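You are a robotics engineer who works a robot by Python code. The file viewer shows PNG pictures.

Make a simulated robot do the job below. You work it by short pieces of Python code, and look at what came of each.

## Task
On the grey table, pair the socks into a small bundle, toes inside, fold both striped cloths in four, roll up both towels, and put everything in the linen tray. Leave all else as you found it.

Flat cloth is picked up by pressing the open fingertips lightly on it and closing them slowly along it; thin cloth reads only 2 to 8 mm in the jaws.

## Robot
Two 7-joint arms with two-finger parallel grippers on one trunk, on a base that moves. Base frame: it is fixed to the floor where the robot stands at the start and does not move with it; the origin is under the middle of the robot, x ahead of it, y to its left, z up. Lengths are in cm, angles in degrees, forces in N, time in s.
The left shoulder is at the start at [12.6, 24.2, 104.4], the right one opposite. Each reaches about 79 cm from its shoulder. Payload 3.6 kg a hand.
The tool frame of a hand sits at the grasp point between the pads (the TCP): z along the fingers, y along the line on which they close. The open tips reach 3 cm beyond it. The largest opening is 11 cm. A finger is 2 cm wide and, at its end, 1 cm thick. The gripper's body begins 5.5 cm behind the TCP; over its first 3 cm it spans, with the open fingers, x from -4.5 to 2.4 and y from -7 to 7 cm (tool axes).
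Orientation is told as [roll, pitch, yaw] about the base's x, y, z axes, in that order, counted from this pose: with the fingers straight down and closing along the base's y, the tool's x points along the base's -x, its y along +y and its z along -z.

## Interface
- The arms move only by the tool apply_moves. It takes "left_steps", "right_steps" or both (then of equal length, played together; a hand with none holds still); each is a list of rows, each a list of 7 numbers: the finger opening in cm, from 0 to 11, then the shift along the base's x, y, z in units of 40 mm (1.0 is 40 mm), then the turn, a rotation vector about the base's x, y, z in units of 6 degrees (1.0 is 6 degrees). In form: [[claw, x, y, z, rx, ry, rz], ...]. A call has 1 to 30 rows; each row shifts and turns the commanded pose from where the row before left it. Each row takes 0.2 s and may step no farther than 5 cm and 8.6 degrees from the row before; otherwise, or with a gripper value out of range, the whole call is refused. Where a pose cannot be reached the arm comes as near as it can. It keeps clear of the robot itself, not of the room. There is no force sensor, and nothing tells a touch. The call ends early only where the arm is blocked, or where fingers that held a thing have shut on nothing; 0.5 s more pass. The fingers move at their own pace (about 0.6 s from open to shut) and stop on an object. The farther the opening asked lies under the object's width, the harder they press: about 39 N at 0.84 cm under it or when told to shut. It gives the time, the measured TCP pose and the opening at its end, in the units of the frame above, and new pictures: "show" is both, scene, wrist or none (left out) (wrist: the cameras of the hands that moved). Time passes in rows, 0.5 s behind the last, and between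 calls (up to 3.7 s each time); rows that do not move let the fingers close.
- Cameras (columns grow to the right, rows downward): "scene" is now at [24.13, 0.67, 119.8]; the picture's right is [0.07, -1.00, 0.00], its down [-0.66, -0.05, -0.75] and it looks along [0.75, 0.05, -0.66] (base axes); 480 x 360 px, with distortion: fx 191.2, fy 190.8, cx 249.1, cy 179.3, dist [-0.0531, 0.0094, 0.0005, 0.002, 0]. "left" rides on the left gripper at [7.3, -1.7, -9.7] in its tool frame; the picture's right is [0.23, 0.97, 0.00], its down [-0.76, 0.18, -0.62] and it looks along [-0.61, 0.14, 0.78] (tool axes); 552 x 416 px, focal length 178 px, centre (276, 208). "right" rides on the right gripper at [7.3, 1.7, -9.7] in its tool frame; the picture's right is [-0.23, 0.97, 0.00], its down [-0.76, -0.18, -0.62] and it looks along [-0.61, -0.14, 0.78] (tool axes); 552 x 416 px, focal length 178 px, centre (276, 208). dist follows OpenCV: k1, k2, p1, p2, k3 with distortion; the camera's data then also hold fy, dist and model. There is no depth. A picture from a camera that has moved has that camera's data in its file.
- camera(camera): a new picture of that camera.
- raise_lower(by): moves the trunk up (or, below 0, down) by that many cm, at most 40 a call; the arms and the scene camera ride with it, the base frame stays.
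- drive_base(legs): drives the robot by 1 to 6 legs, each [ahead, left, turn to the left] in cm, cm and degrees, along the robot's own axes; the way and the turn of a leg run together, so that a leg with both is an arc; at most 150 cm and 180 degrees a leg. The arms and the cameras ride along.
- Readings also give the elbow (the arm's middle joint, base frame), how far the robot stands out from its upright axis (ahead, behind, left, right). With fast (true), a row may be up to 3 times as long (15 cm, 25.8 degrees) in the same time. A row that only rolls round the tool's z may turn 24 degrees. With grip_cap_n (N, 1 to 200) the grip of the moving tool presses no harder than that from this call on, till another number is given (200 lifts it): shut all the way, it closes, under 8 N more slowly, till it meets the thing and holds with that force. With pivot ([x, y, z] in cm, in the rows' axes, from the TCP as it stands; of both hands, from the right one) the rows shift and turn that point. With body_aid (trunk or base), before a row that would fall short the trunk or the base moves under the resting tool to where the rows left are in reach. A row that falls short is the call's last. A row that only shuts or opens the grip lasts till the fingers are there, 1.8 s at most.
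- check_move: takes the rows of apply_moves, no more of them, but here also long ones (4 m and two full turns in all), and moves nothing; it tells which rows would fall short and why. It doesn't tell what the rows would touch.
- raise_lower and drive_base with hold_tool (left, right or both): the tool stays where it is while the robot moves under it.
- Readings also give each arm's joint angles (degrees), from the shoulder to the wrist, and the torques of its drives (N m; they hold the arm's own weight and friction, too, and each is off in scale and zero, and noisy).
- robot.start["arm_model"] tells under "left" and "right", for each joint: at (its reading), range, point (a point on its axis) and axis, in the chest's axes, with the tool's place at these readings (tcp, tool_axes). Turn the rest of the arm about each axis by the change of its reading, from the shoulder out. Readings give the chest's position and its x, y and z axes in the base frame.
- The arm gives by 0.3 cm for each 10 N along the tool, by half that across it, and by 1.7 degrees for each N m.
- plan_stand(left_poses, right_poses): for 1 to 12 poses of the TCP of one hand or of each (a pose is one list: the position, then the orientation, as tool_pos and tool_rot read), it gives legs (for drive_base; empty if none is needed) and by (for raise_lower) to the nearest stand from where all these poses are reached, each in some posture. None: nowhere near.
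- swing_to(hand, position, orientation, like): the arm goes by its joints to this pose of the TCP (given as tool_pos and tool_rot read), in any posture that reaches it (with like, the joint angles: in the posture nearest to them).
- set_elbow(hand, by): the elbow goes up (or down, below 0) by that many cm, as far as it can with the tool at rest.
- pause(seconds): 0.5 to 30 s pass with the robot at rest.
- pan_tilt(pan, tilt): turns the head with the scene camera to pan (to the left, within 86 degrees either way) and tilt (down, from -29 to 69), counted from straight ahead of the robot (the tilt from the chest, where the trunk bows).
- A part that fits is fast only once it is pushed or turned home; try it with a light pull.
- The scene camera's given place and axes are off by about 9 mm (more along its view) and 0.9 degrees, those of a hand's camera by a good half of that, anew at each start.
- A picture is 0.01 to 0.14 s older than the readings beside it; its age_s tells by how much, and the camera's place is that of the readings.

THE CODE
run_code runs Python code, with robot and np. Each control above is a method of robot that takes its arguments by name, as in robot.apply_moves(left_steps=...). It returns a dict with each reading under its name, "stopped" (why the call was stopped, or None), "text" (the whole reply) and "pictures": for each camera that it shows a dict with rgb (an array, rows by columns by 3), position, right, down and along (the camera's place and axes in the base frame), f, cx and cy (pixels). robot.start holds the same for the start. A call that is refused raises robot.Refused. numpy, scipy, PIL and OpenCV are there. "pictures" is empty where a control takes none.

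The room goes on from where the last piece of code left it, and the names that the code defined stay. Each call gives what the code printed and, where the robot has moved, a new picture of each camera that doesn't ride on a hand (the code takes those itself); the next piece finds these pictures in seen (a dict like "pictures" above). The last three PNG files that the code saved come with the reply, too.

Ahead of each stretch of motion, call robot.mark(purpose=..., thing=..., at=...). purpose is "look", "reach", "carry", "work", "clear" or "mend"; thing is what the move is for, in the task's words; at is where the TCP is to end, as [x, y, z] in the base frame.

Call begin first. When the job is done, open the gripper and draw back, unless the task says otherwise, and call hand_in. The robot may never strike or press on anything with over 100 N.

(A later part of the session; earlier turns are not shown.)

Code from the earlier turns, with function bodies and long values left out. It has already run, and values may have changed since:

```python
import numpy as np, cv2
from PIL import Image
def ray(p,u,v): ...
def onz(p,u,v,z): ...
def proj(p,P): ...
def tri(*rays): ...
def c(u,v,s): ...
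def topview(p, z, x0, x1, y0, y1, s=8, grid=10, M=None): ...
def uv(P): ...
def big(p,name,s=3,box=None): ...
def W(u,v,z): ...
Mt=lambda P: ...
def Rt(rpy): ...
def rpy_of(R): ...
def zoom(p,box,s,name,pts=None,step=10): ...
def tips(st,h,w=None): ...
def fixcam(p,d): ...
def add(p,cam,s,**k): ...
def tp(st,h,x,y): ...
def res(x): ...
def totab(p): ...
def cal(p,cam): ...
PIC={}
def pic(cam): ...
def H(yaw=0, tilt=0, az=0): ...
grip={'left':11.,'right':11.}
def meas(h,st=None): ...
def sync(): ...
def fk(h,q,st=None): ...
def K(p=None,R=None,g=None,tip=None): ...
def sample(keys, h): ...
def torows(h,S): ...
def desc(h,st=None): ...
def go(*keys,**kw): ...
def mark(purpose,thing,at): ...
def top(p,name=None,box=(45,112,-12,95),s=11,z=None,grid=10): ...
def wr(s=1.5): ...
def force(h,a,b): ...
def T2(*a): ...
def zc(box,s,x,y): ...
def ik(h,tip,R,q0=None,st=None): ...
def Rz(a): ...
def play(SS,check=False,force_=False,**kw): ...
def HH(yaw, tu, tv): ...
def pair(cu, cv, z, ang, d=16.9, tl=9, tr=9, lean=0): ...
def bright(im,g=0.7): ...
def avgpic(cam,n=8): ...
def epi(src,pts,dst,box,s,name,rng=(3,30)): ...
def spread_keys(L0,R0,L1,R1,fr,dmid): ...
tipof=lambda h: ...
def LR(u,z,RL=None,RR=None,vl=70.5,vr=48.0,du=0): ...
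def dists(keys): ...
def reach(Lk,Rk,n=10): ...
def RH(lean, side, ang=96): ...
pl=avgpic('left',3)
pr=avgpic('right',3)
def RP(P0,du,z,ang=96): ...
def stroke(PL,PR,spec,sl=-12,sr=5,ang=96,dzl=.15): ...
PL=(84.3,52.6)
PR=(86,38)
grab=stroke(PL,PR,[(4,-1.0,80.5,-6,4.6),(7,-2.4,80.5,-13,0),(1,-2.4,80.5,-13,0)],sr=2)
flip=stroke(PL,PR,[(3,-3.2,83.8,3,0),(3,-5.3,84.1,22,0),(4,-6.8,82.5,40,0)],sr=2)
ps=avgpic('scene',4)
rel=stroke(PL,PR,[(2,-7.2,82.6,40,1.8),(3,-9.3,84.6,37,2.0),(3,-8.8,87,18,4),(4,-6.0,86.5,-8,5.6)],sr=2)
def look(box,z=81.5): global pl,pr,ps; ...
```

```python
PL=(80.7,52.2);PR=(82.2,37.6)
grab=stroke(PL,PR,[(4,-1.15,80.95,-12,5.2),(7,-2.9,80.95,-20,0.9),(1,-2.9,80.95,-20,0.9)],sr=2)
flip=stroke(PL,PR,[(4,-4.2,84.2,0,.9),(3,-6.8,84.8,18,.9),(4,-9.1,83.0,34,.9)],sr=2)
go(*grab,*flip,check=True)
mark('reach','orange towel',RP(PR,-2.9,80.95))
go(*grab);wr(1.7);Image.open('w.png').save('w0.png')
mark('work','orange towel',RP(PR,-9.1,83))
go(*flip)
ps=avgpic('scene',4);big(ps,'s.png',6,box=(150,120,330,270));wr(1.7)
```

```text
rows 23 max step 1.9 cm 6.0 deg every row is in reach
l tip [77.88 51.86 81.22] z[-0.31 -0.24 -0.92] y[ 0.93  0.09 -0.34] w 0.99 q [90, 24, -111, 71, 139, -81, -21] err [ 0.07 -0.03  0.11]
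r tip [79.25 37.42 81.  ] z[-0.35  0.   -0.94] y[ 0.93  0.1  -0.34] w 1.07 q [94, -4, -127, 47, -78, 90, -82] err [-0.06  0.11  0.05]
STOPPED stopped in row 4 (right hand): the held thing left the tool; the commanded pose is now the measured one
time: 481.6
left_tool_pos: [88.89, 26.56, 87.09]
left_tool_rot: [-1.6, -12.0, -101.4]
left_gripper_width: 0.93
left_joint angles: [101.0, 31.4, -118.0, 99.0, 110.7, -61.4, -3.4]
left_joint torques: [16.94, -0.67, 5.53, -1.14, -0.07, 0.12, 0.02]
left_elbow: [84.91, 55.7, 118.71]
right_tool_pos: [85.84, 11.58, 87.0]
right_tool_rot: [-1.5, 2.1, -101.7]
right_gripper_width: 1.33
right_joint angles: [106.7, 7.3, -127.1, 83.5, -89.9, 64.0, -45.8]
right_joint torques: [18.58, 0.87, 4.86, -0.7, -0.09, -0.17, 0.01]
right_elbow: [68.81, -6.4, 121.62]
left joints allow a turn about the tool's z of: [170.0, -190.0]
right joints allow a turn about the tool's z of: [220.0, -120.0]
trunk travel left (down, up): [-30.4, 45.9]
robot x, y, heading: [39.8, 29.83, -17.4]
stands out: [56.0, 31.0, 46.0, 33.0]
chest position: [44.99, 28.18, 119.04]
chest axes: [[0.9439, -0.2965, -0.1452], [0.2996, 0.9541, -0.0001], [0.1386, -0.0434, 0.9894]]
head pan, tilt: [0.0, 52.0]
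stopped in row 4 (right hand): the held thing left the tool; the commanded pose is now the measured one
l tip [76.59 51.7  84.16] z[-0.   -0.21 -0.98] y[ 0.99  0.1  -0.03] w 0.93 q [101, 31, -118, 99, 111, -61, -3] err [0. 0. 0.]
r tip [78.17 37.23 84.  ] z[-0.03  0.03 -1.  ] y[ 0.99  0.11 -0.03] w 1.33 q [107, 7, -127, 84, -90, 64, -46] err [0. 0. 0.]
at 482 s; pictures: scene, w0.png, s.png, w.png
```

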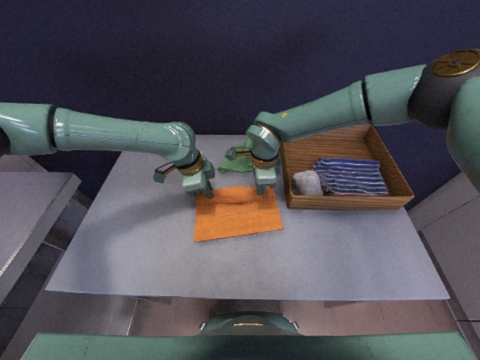

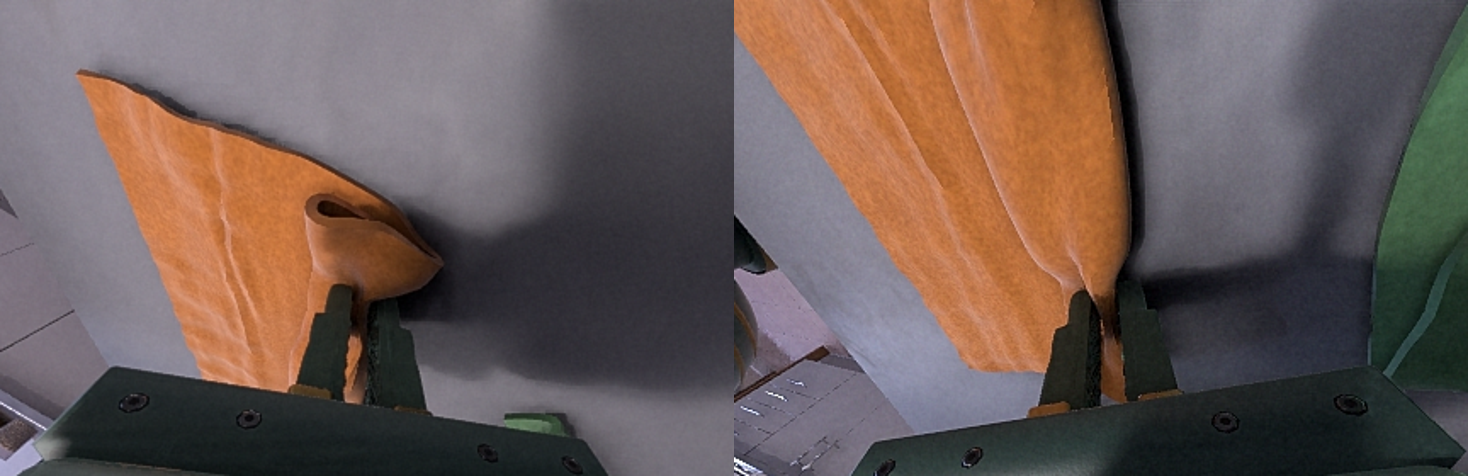

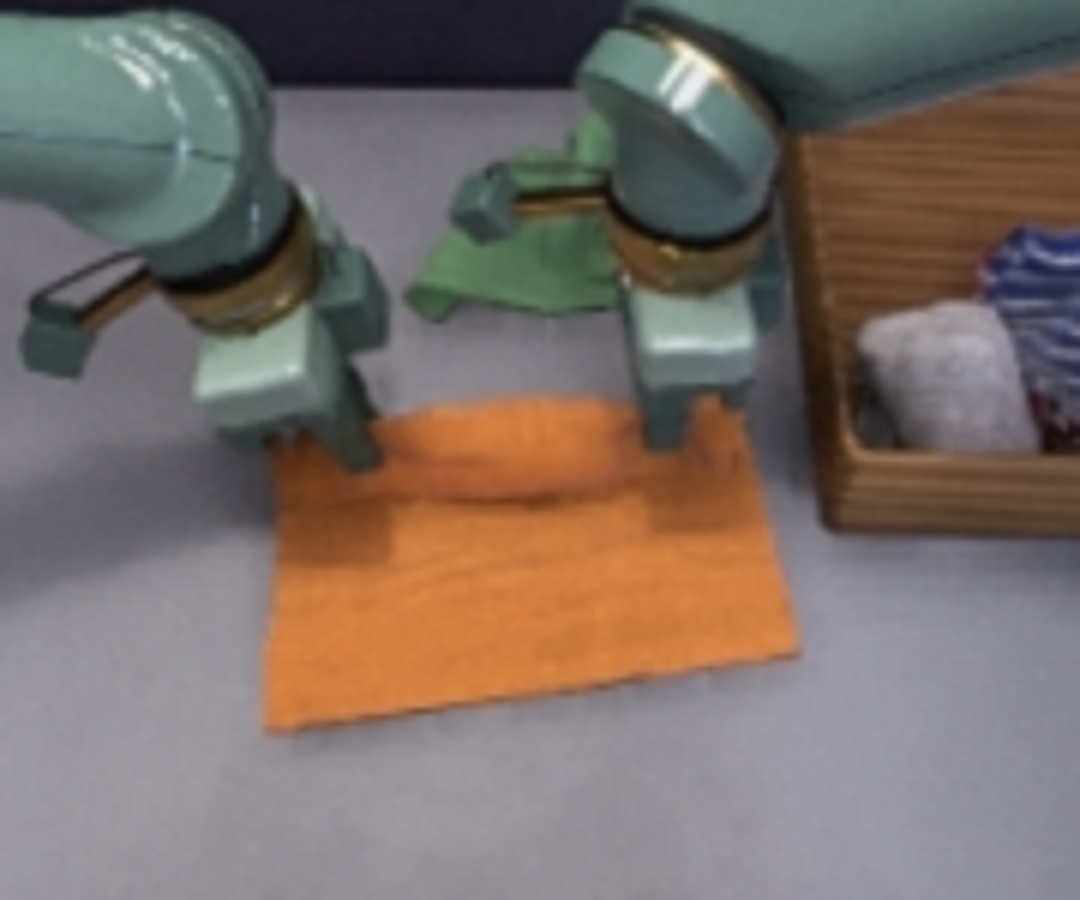

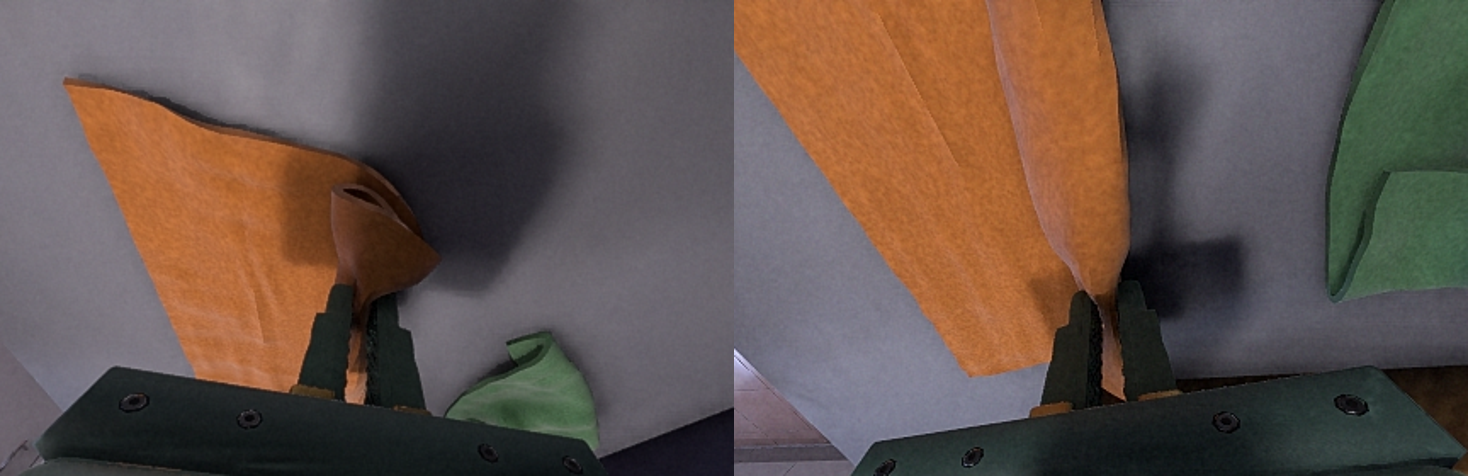

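```python
sync();grip['left']=0.0;grip['right']=0.0
flip=stroke(PL,PR,[(1,-4.2,84.1,0,0),(3,-6.8,84.8,18,0),(4,-9.1,83.0,34,0)],sr=2)
mark('work','orange towel',RP(PR,-9.1,83))
go(*flip)
ps=avgpic('scene',4);big(ps,'s.png',6,box=(150,120,330,270));wr(1.7)
```

```text
l tip [71.54 51.21 83.19] z[ 0.57 -0.15 -0.81] y[0.82 0.08 0.56] w 0.49 q [92, 33, -125, 130, 44, -83, 56] err [-0.12 -0.03  0.04]
r tip [73.06 36.67 83.12] z[ 0.55  0.09 -0.83] y[0.82 0.09 0.56] w 0.75 q [109, 4, -138, 119, -164, 73, 24] err [-0.09  0.03  0.11]
at 485 s; pictures: scene, s.png, w.png
```

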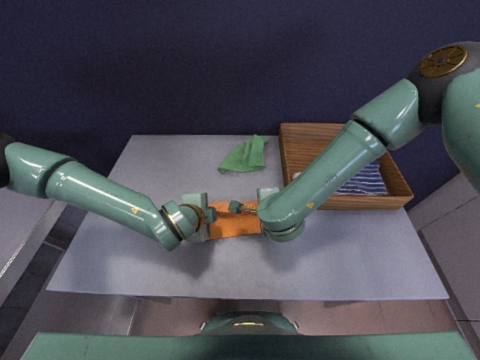

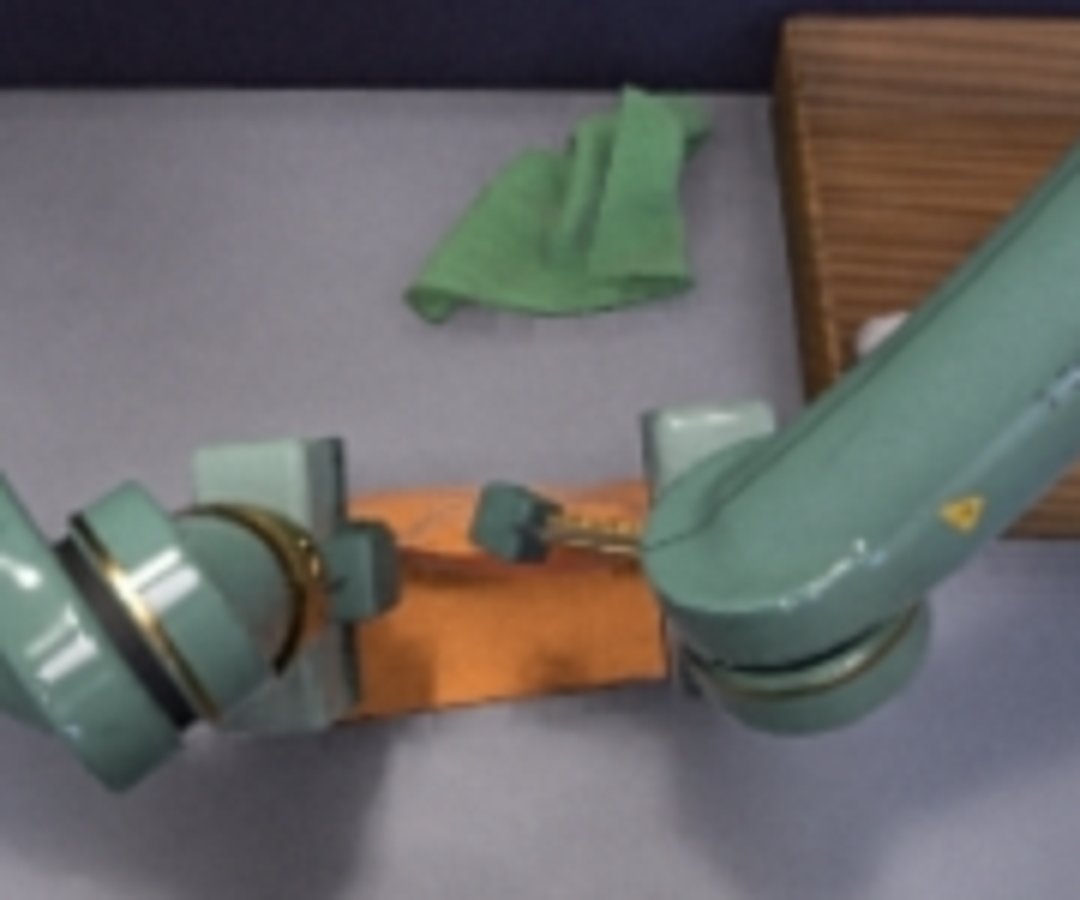

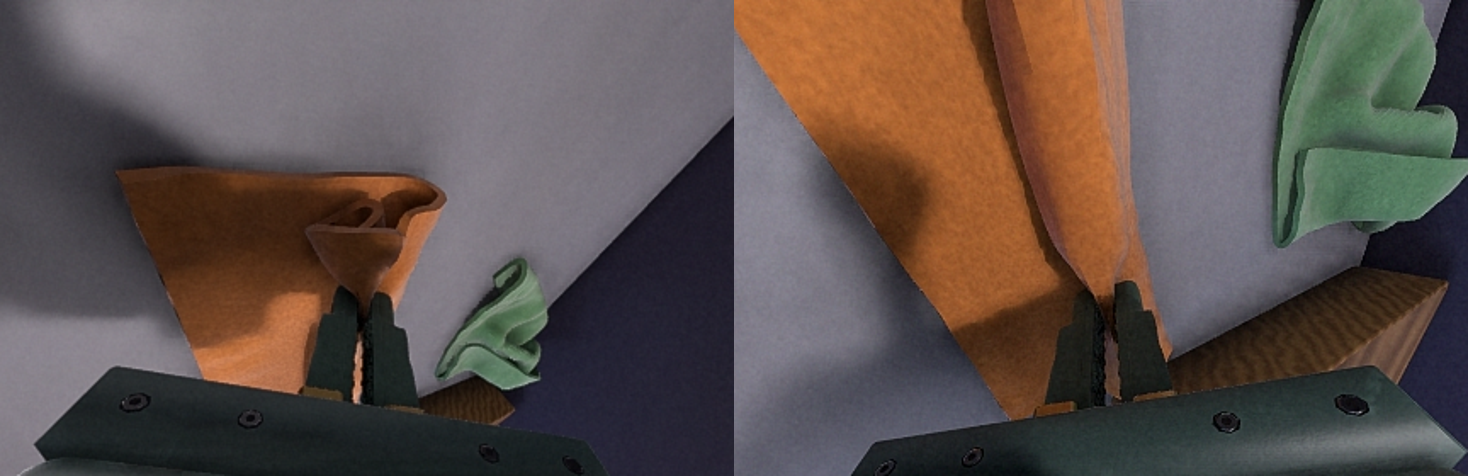

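```python
pl=avgpic('left',4)
Image.fromarray(bright(zoom(pl,(200,80,340,190),9,None))).save('a.png')
for n,q in [('hem',(130,100)),('bend',(322,116)),('core near',(240,136)),('core top far',(297,139)),('loop',(283,121))]:
    o,d=ray(pl,*q);t=(56.3-o[1])/d[1];print(n,(o+t*d).round(1),[onz(pl,*q,z).round(1) for z in (80.5,81.5,82.5,83.5)])
```

```text
hem [63.3 56.3 82.8] [array([63.4, 55.3, 80.5]), array([63.3, 55.7, 81.5]), array([63.3, 56.2, 82.5]), array([63.3, 56.6, 83.5])]
bend [74.6 56.3 82.6] [array([77.2, 55.4, 80.5]), array([75.9, 55.8, 81.5]), array([74.7, 56.3, 82.5]), array([73.4, 56.7, 83.5])]
core near [66.7 56.3 85.2] [array([69.4, 53.5, 80.5]), array([68.9, 54.1, 81.5]), array([68.3, 54.7, 82.5]), array([67.7, 55.3, 83.5])]
core top far [69.8 56.3 85.5] [array([75.3, 53.2, 80.5]), array([74.2, 53.8, 81.5]), array([73.1, 54.4, 82.5]), array([72. , 55. , 83.5])]
loop [70.1 56.3 83.7] [array([73. , 54.8, 80.5]), array([72.1, 55.2, 81.5]), array([71.2, 55.7, 82.5]), array([70.3, 56.2, 83.5])]
at 485 s; pictures: a.png
```

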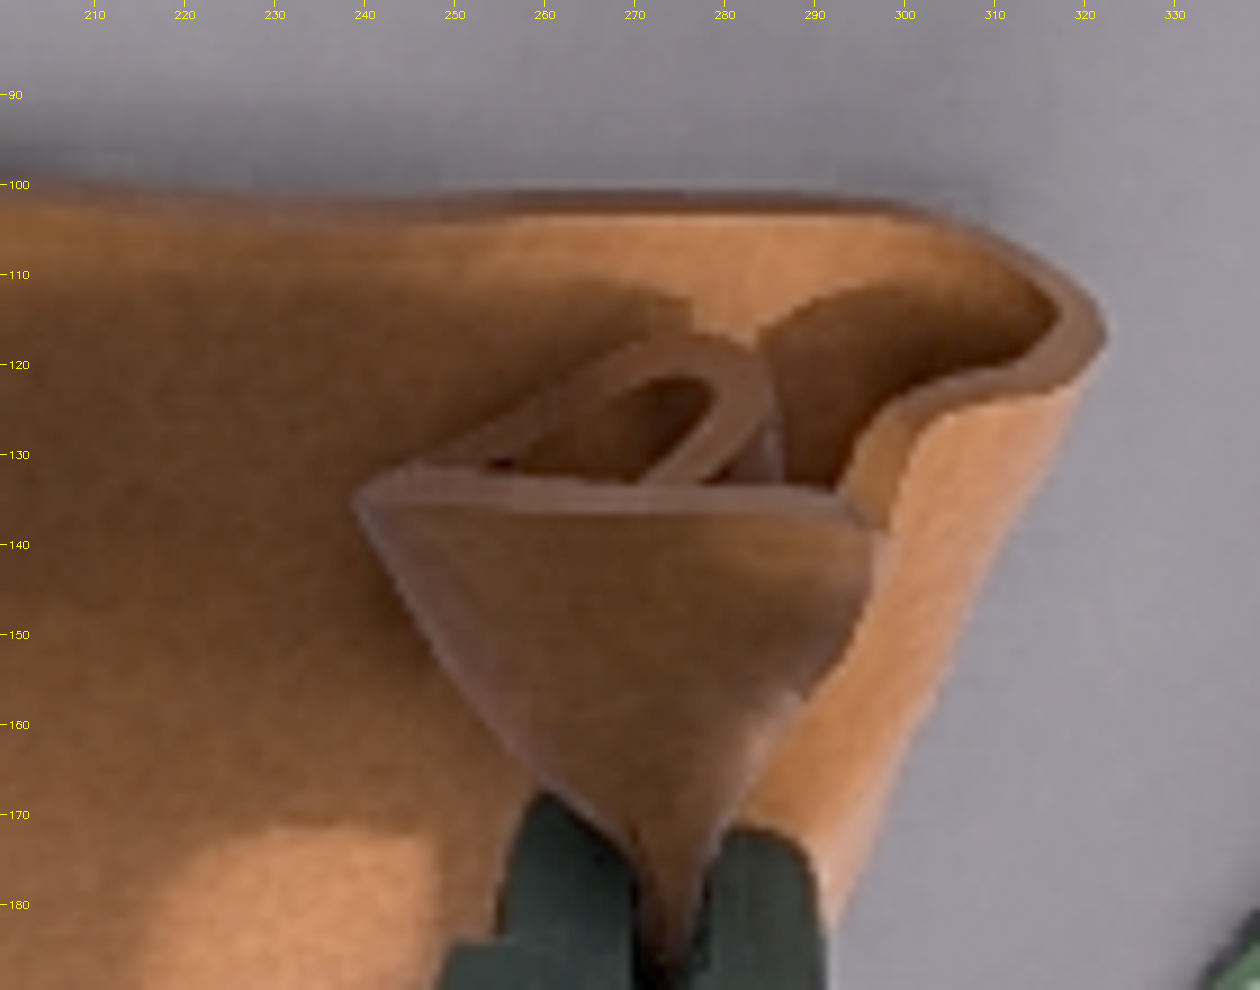

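```python
tight=stroke(PL,PR,[(3,-7.5,83.9,35,0),(3,-5.9,83.0,36,0)],sr=2)
mark('work','orange towel',RP(PR,-5.9,83))
go(*tight)
ps=avgpic('scene',4);big(ps,'s.png',6,box=(150,120,330,270));wr(1.7)
Image.fromarray(bright(zoom(PIC['left'],(200,80,340,190),7,None))).save('a.png')
```

```text
l tip [74.76 51.63 83.18] z[ 0.59 -0.15 -0.79] y[0.8  0.08 0.59] w 0.49 q [94, 33, -125, 125, 43, -78, 52] err [-0.08  0.05  0.03]
r tip [76.26 36.93 83.03] z[ 0.58  0.09 -0.81] y[0.8  0.08 0.59] w 0.75 q [108, 5, -138, 114, -163, 70, 22] err [-0.08 -0.05  0.03]
at 486 s; pictures: scene, s.png, w.png, a.png
```

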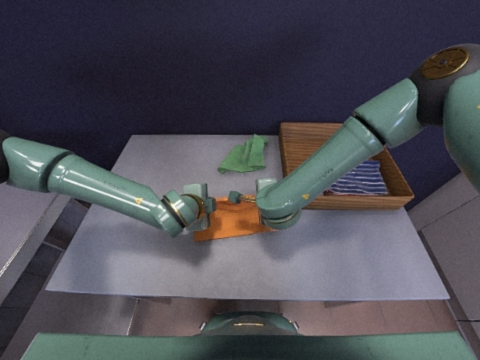

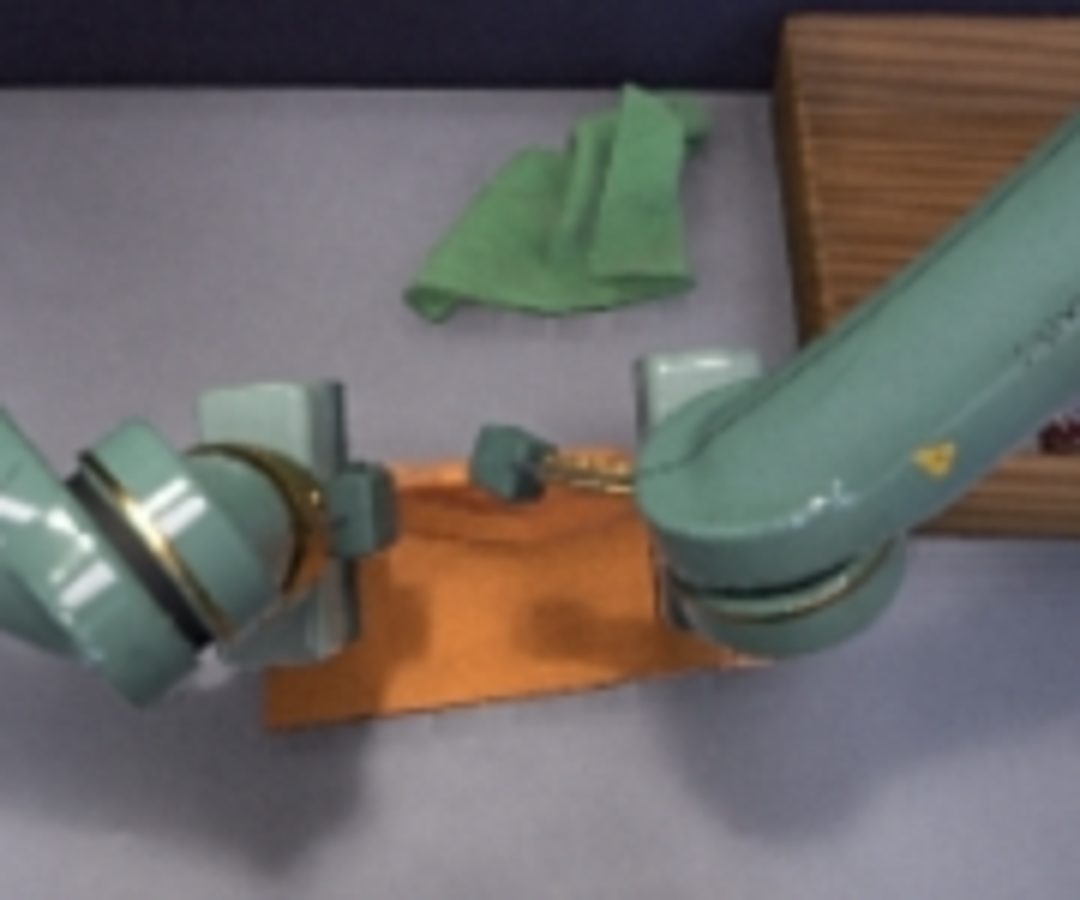

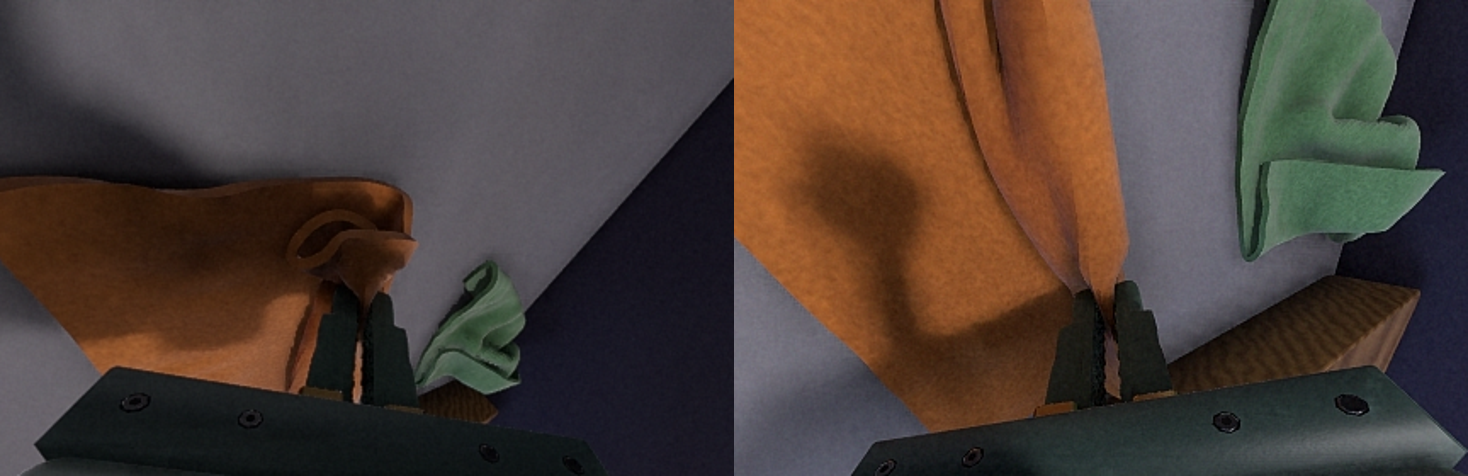

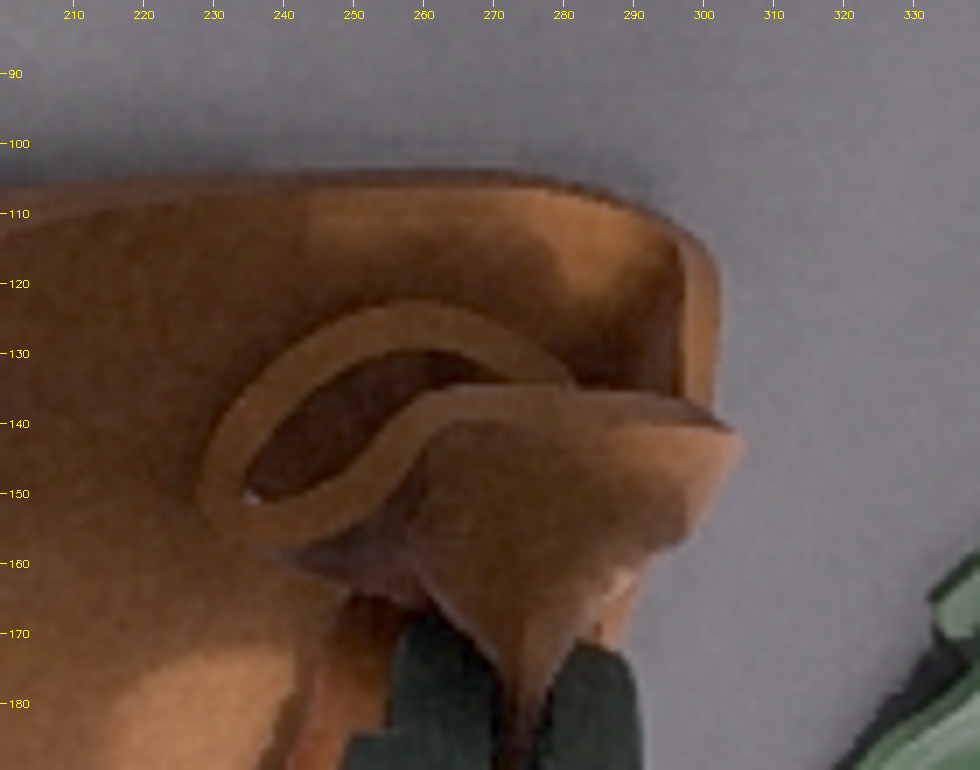

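```python
mark('mend','orange towel',RP(PR,-5.3,85.6))
go(*stroke(PL,PR,[(4,-5.3,85.6,36,0)],sr=2))
pl=pic('left');pr=pic('right')
Image.fromarray(np.hstack([bright(zoom(pl,(200,70,340,190),5,None)),bright(zoom(pr,(180,0,340,190),600/190,None))[:600]])).save('a.png')
```

```text
l tip [75.38 51.67 85.81] z[ 0.6  -0.15 -0.79] y[0.8  0.08 0.59] w 0.49 q [98, 34, -124, 127, 47, -78, 50] err [-0.06  0.02  0.06]
r tip [76.84 37.06 85.62] z[ 0.58  0.09 -0.81] y[0.8  0.08 0.59] w 0.75 q [112, 6, -136, 116, -159, 68, 20] err [-0.09  0.03  0.02]
at 488 s; pictures: scene, a.png
```

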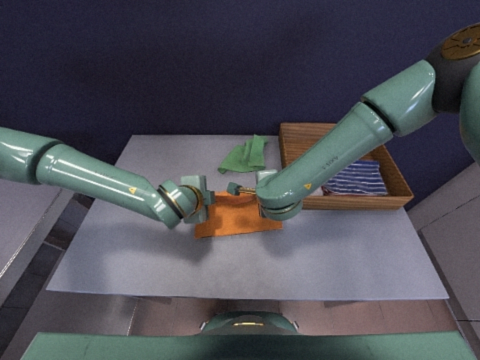

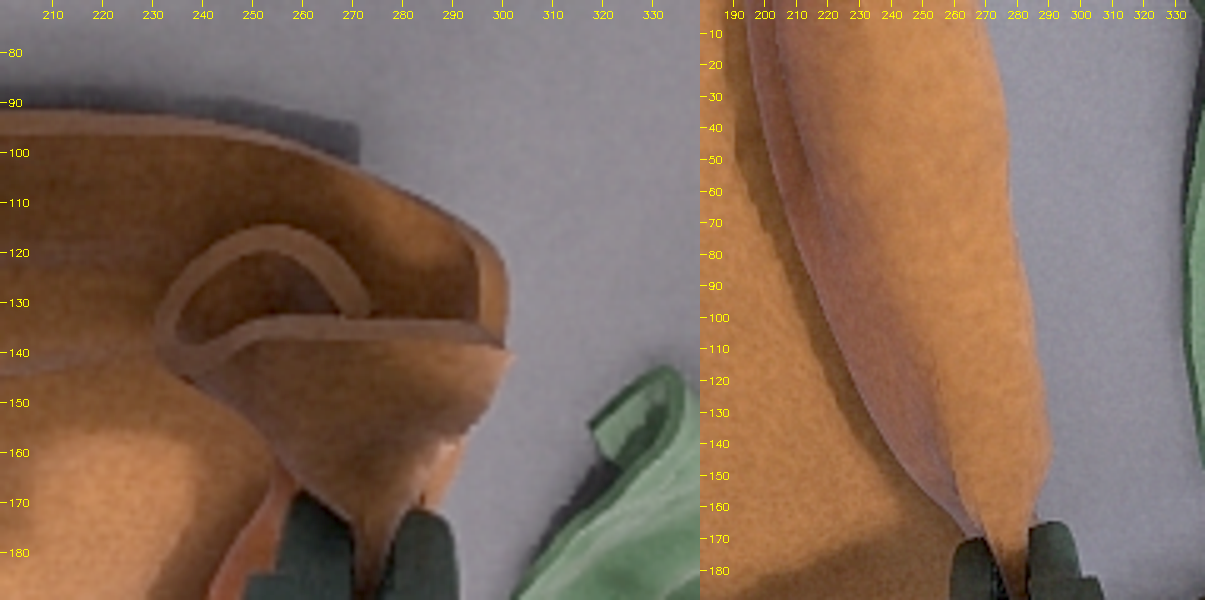

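```python
mark('work','orange towel',RP(PR,-8.6,83))
go(*stroke(PL,PR,[(3,-5.0,83.2,36,0),(3,-7.0,83.2,36,0),(3,-8.6,82.8,35,0)],sr=2))
ps=avgpic('scene',4);big(ps,'s.png',6,box=(150,120,330,270));wr(1.7)
Image.fromarray(bright(zoom(PIC['left'],(200,80,340,190),7,None))).save('a.png')
```

```text
l tip [72.05 51.33 83.  ] z[ 0.59 -0.15 -0.8 ] y[0.81 0.08 0.58] w 0.49 q [92, 33, -126, 129, 43, -83, 57] err [-0.11  0.03  0.04]
r tip [73.57 36.65 82.9 ] z[ 0.57  0.09 -0.82] y[0.81 0.08 0.58] w 0.75 q [110, 2, -140, 119, -164, 71, 28] err [-0.08 -0.05  0.09]
at 490 s; pictures: scene, s.png, w.png, a.png
```

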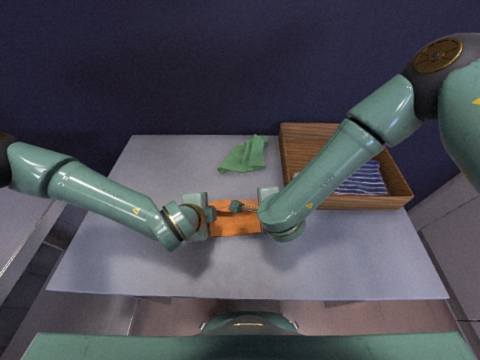

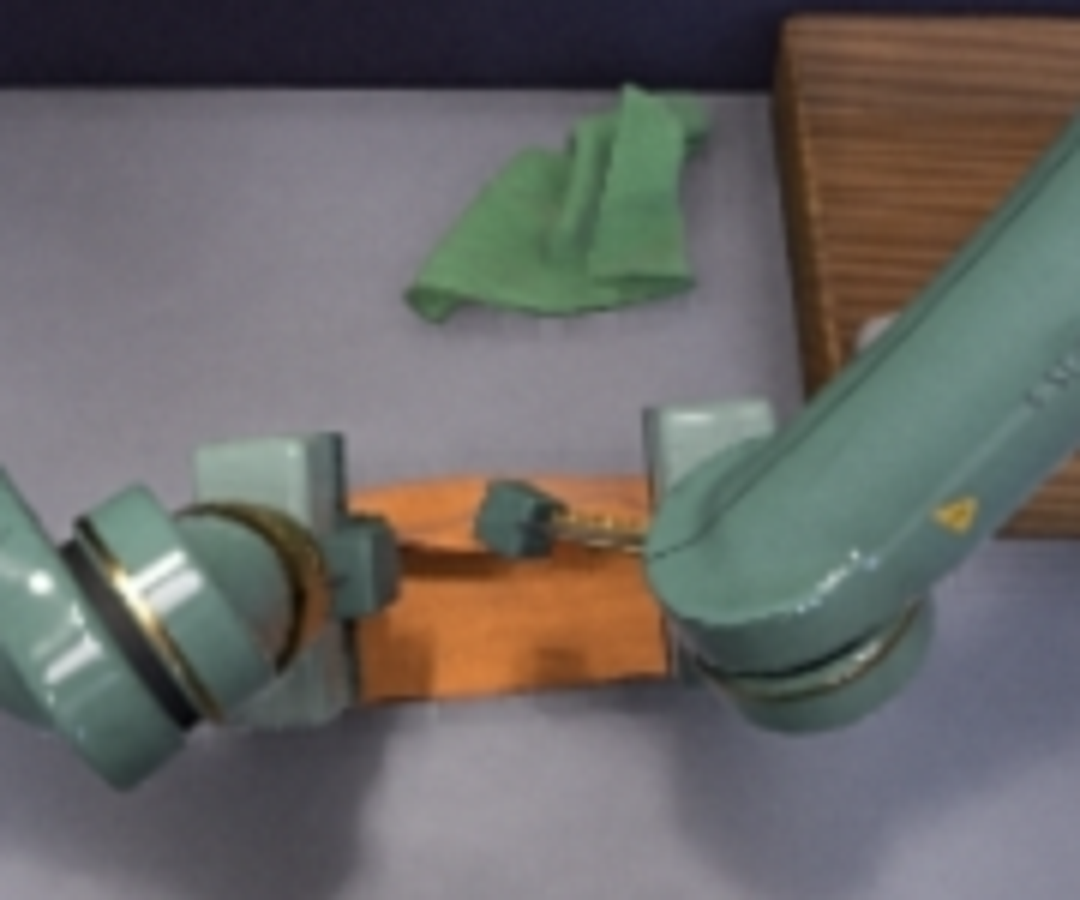

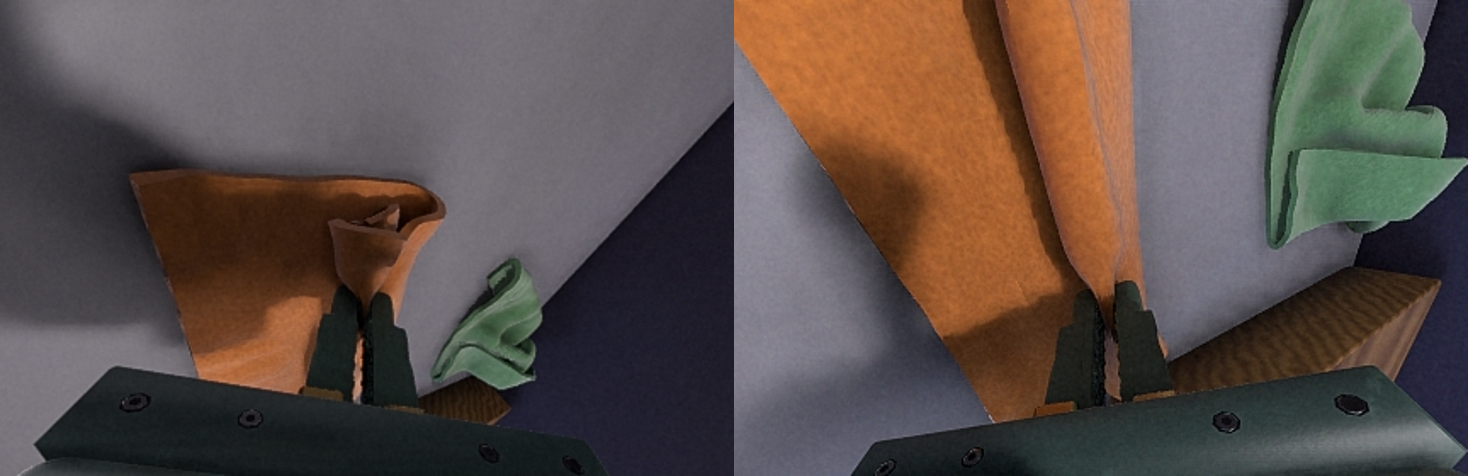

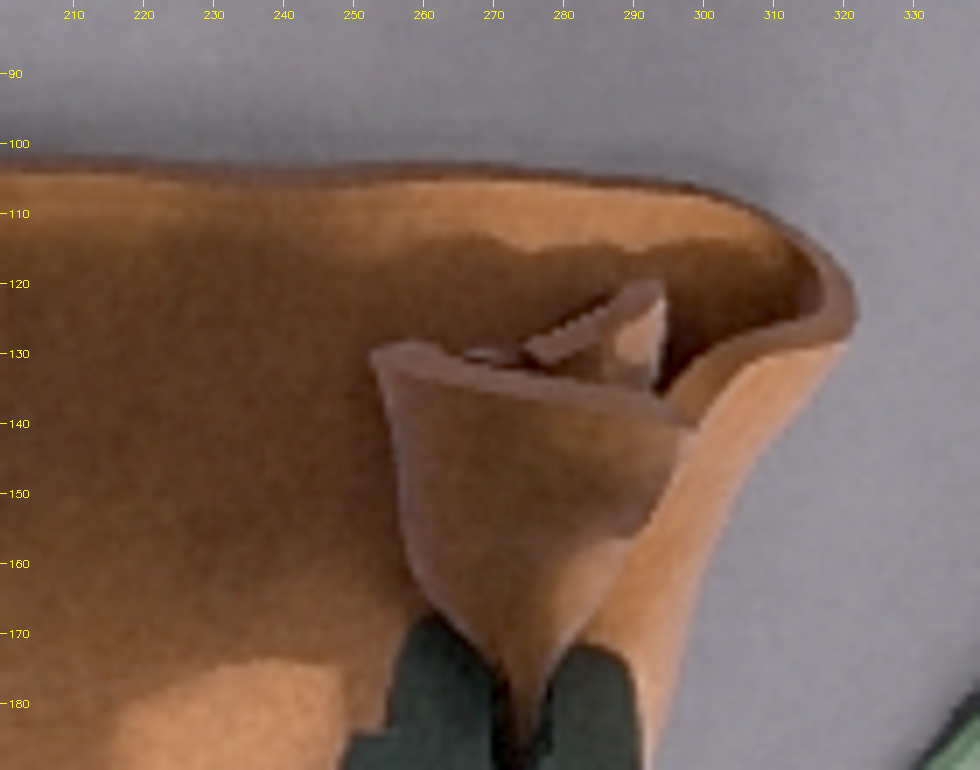

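```python
rel=stroke(PL,PR,[(2,-8.8,82.9,35,2.0),(3,-10.8,85.3,30,2.2),(3,-10.3,87.3,12,4.2),(4,-7.0,87,-14,6.5)],sr=2)
mark('reach','orange towel',RP(PR,-7,87))
go(*rel)
look((58,84,28,60),z=81.8)
```

```text
l tip [73.69 51.5  87.18] z[-0.22 -0.23 -0.95] y[ 0.96  0.1  -0.24] w 6.47 q [103, 32, -116, 96, 131, -72, -8] err [-0.04  0.04  0.02]
r tip [75.18 36.9  87.07] z[-0.24  0.01 -0.97] y[ 0.97  0.1  -0.24] w 6.50 q [109, 7, -126, 80, -78, 76, -59] err [-0.06  0.03  0.07]
at 493 s; pictures: scene, s.png, w.png, a.png
```

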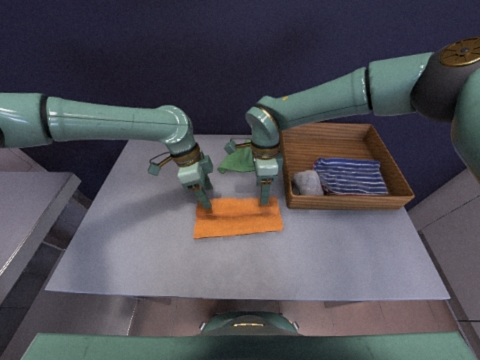

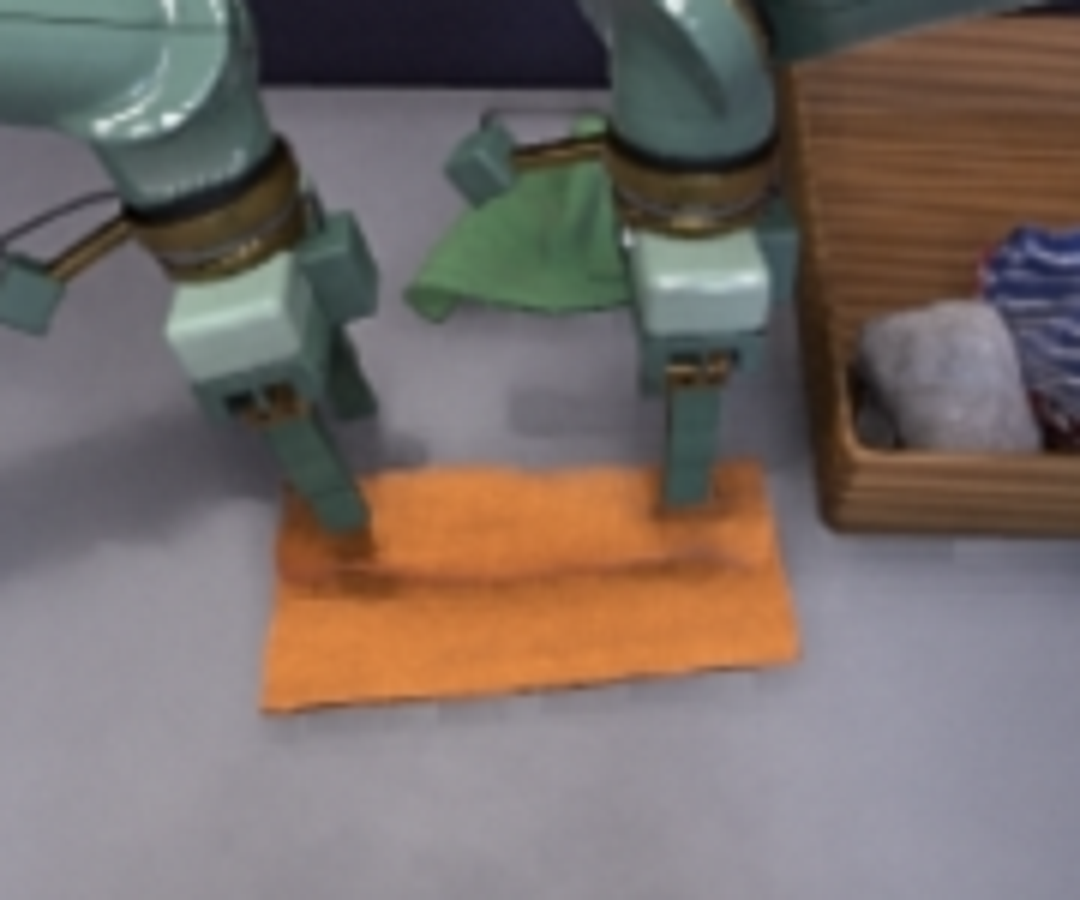

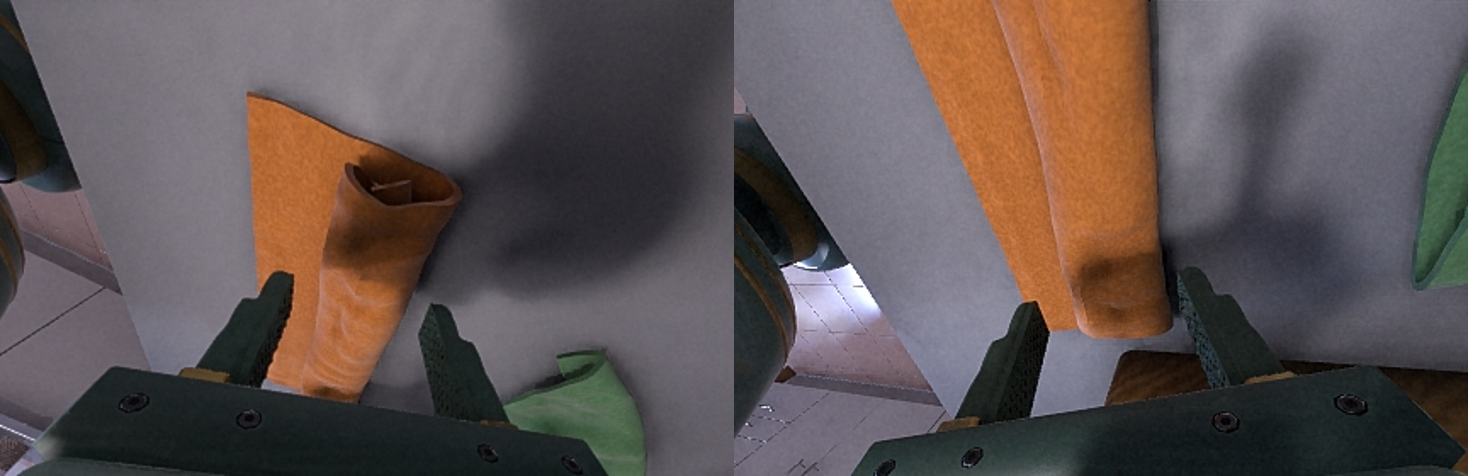

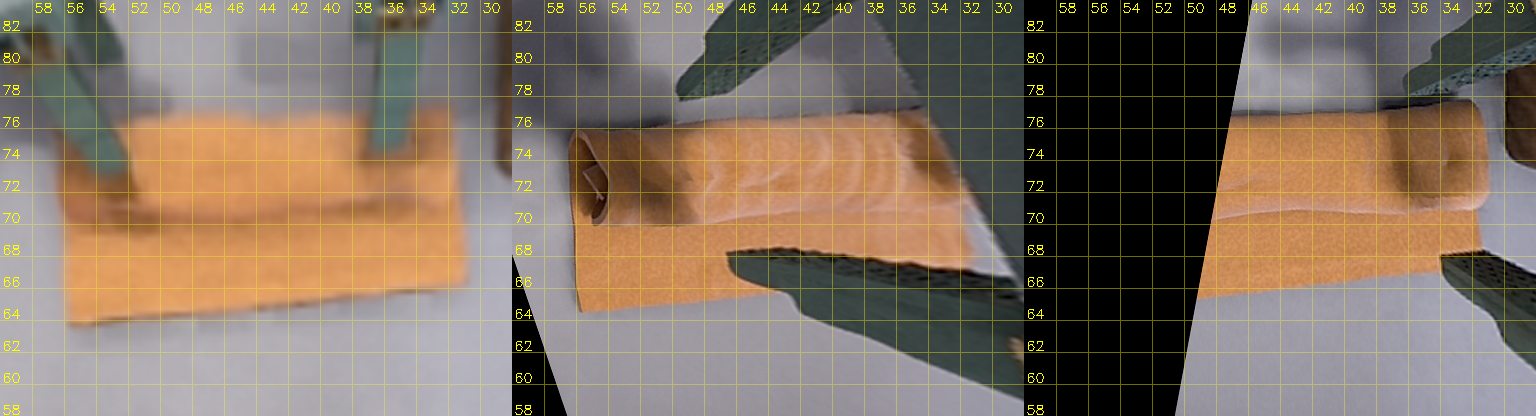

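```python
PL=(75.9,51.6);PR=(77.3,37)
grab=stroke(PL,PR,[(4,-1.6,81.65,-22,5.8),(6,-3.1,81.4,-26,1.8)],sr=2,ang=95)
flip=stroke(PL,PR,[(4,-4.8,83.0,-6,1.8),(3,-7.3,83.6,12,1.8),(3,-9.6,82.9,27,1.8)],sr=0,ang=95)
go(*grab,*flip,check=True)
```

```text
rows 20 max step 1.8 cm 6.0 deg every row is in reach
at 493 s; pictures: scene
```

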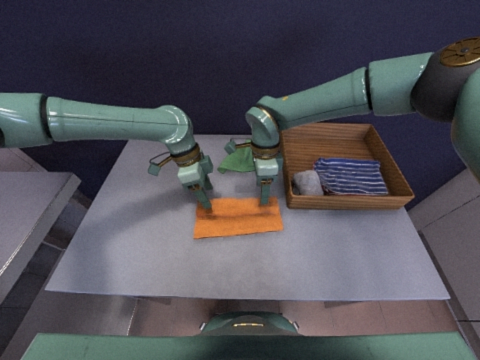

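```python
grab=stroke(PL,PR,[(4,-1.6,81.65,-22,5.8),(6,-3.1,81.4,-26,2.0)],sr=2,ang=95)
flip=stroke(PL,PR,[(4,-4.9,82.7,-6,2.0),(3,-7.2,83.2,12,2.0),(3,-9.4,82.7,27,2.0)],sr=0,ang=95)
mark('reach','orange towel',RP(PR,-3.1,81.4))
go(*grab);wr(1.7);Image.open('w.png').save('w0.png')
mark('work','orange towel',RP(PR,-9.4,82.7))
go(*flip)
ps=avgpic('scene',4);big(ps,'s.png',6,box=(150,120,330,270));wr(1.7)
```

```text
l tip [72.82 51.36 81.51] z[-0.41 -0.24 -0.88] y[ 0.9   0.08 -0.44] w 1.97 q [93, 26, -116, 80, 143, -79, -18] err [ 0.01  0.03 -0.04]
r tip [74.23 36.73 81.38] z[-0.44 -0.   -0.9 ] y[ 0.9   0.08 -0.43] w 1.94 q [97, 1, -128, 61, -74, 87, -74] err [ 0.01 -0.01 -0.01]
l tip [66.53 50.76 82.82] z[ 0.46 -0.16 -0.87] y[0.89 0.08 0.45] w 1.97 q [94, 32, -128, 135, 50, -83, 60] err [-0.   -0.03 -0.02]
r tip [67.85 36.17 82.67] z[ 0.45  0.04 -0.89] y[0.89 0.08 0.46] w 1.91 q [111, 1, -137, 125, -156, 73, 27] err [-0.09 -0.02 -0.03]
at 498 s; pictures: scene, w0.png, s.png, w.png
```

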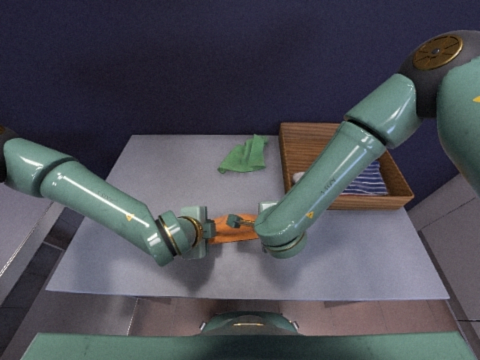

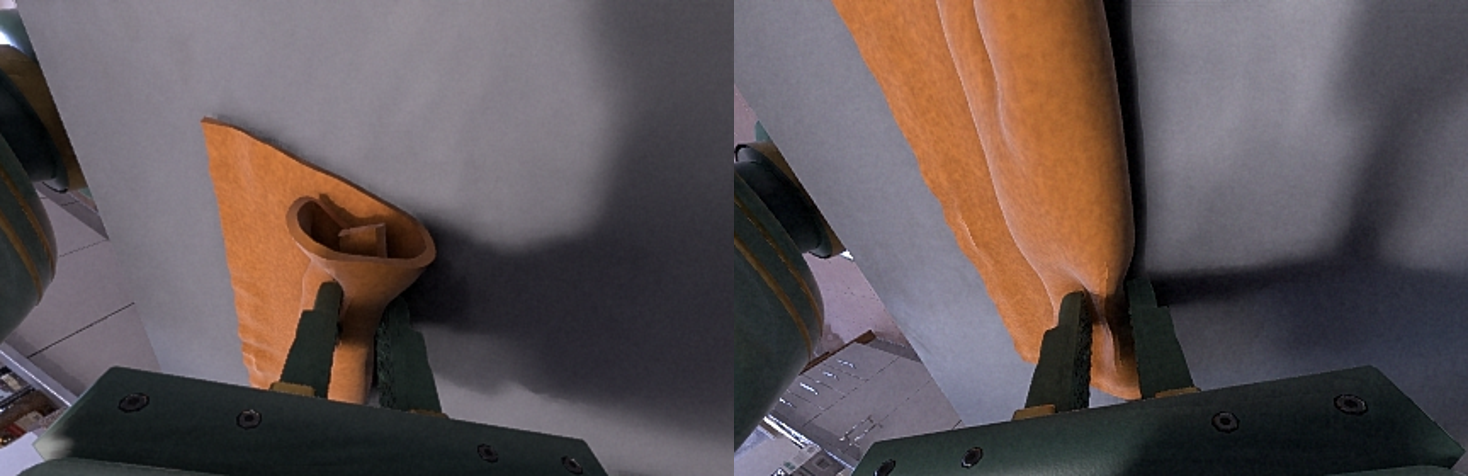

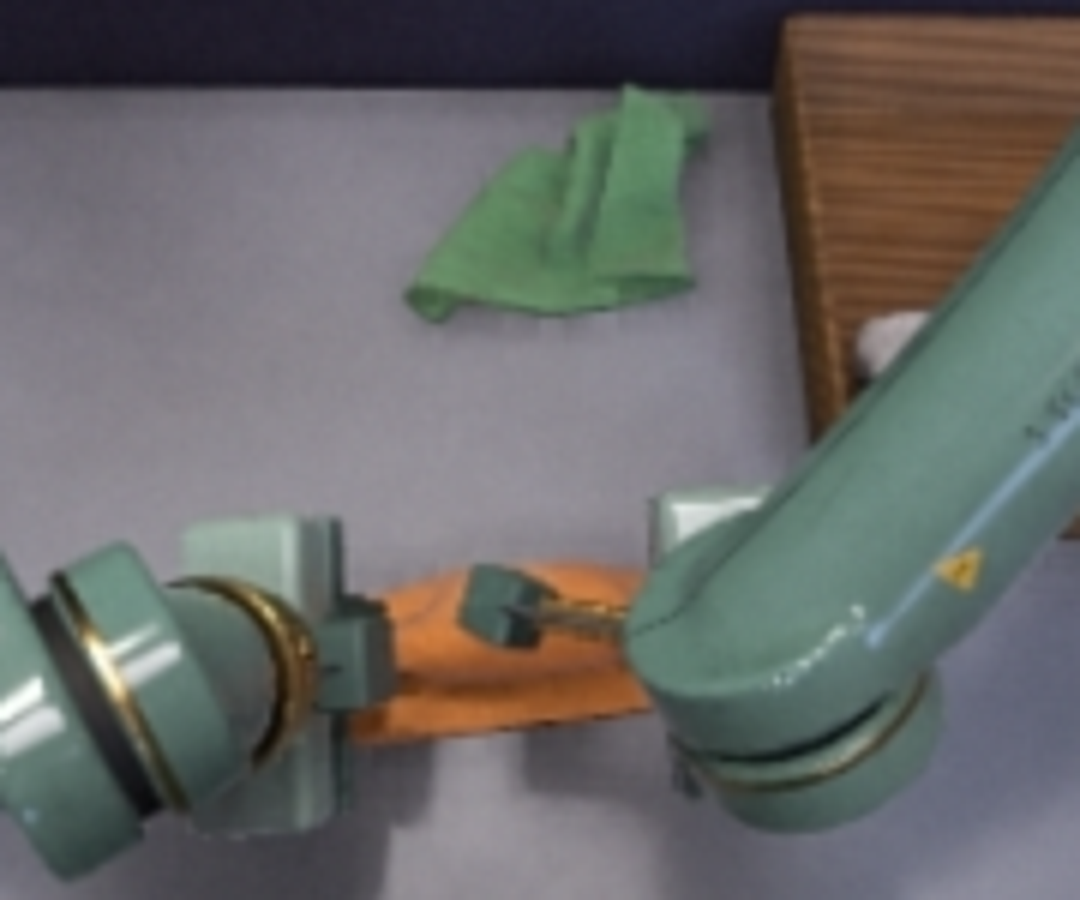

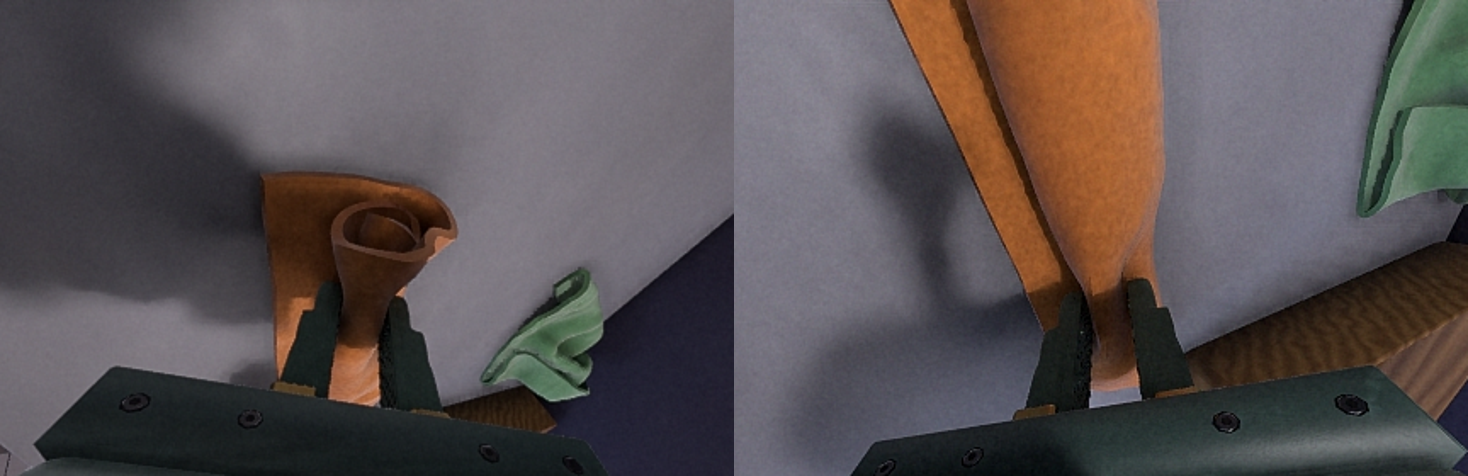

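```python
rel=stroke(PL,PR,[(2,-9.9,82.8,27,3.4),(3,-11.6,86,22,3.8)],sr=0,ang=95)
keys=rel+[(8,K(tip=(76,60,93),R=RH(8,-14,95),g=4),K(tip=(67,43.5,87.5),R=RH(-20,0,95),g=7.5))]
go(*keys,check=True)
mark('reach','orange towel',(67,43.5,87.5))
go(*keys)
look((54,80,28,60),z=81.8)
```

```text
rows 13 max step 2.8 cm 5.3 deg every row is in reach
l tip [75.93 60.01 93.  ] z[ 0.16 -0.23 -0.96] y[0.99 0.08 0.14] w 3.97 q [115, 52, -120, 116, 108, -64, -6] err [-0.07  0.01 -0.  ]
r tip [66.9  43.5  87.48] z[-0.34 -0.03 -0.94] y[ 0.94  0.09 -0.34] w 7.51 q [106, 0, -120, 85, -80, 81, -47] err [-0.1  -0.   -0.02]
at 501 s; pictures: scene, s.png, w.png, a.png
```

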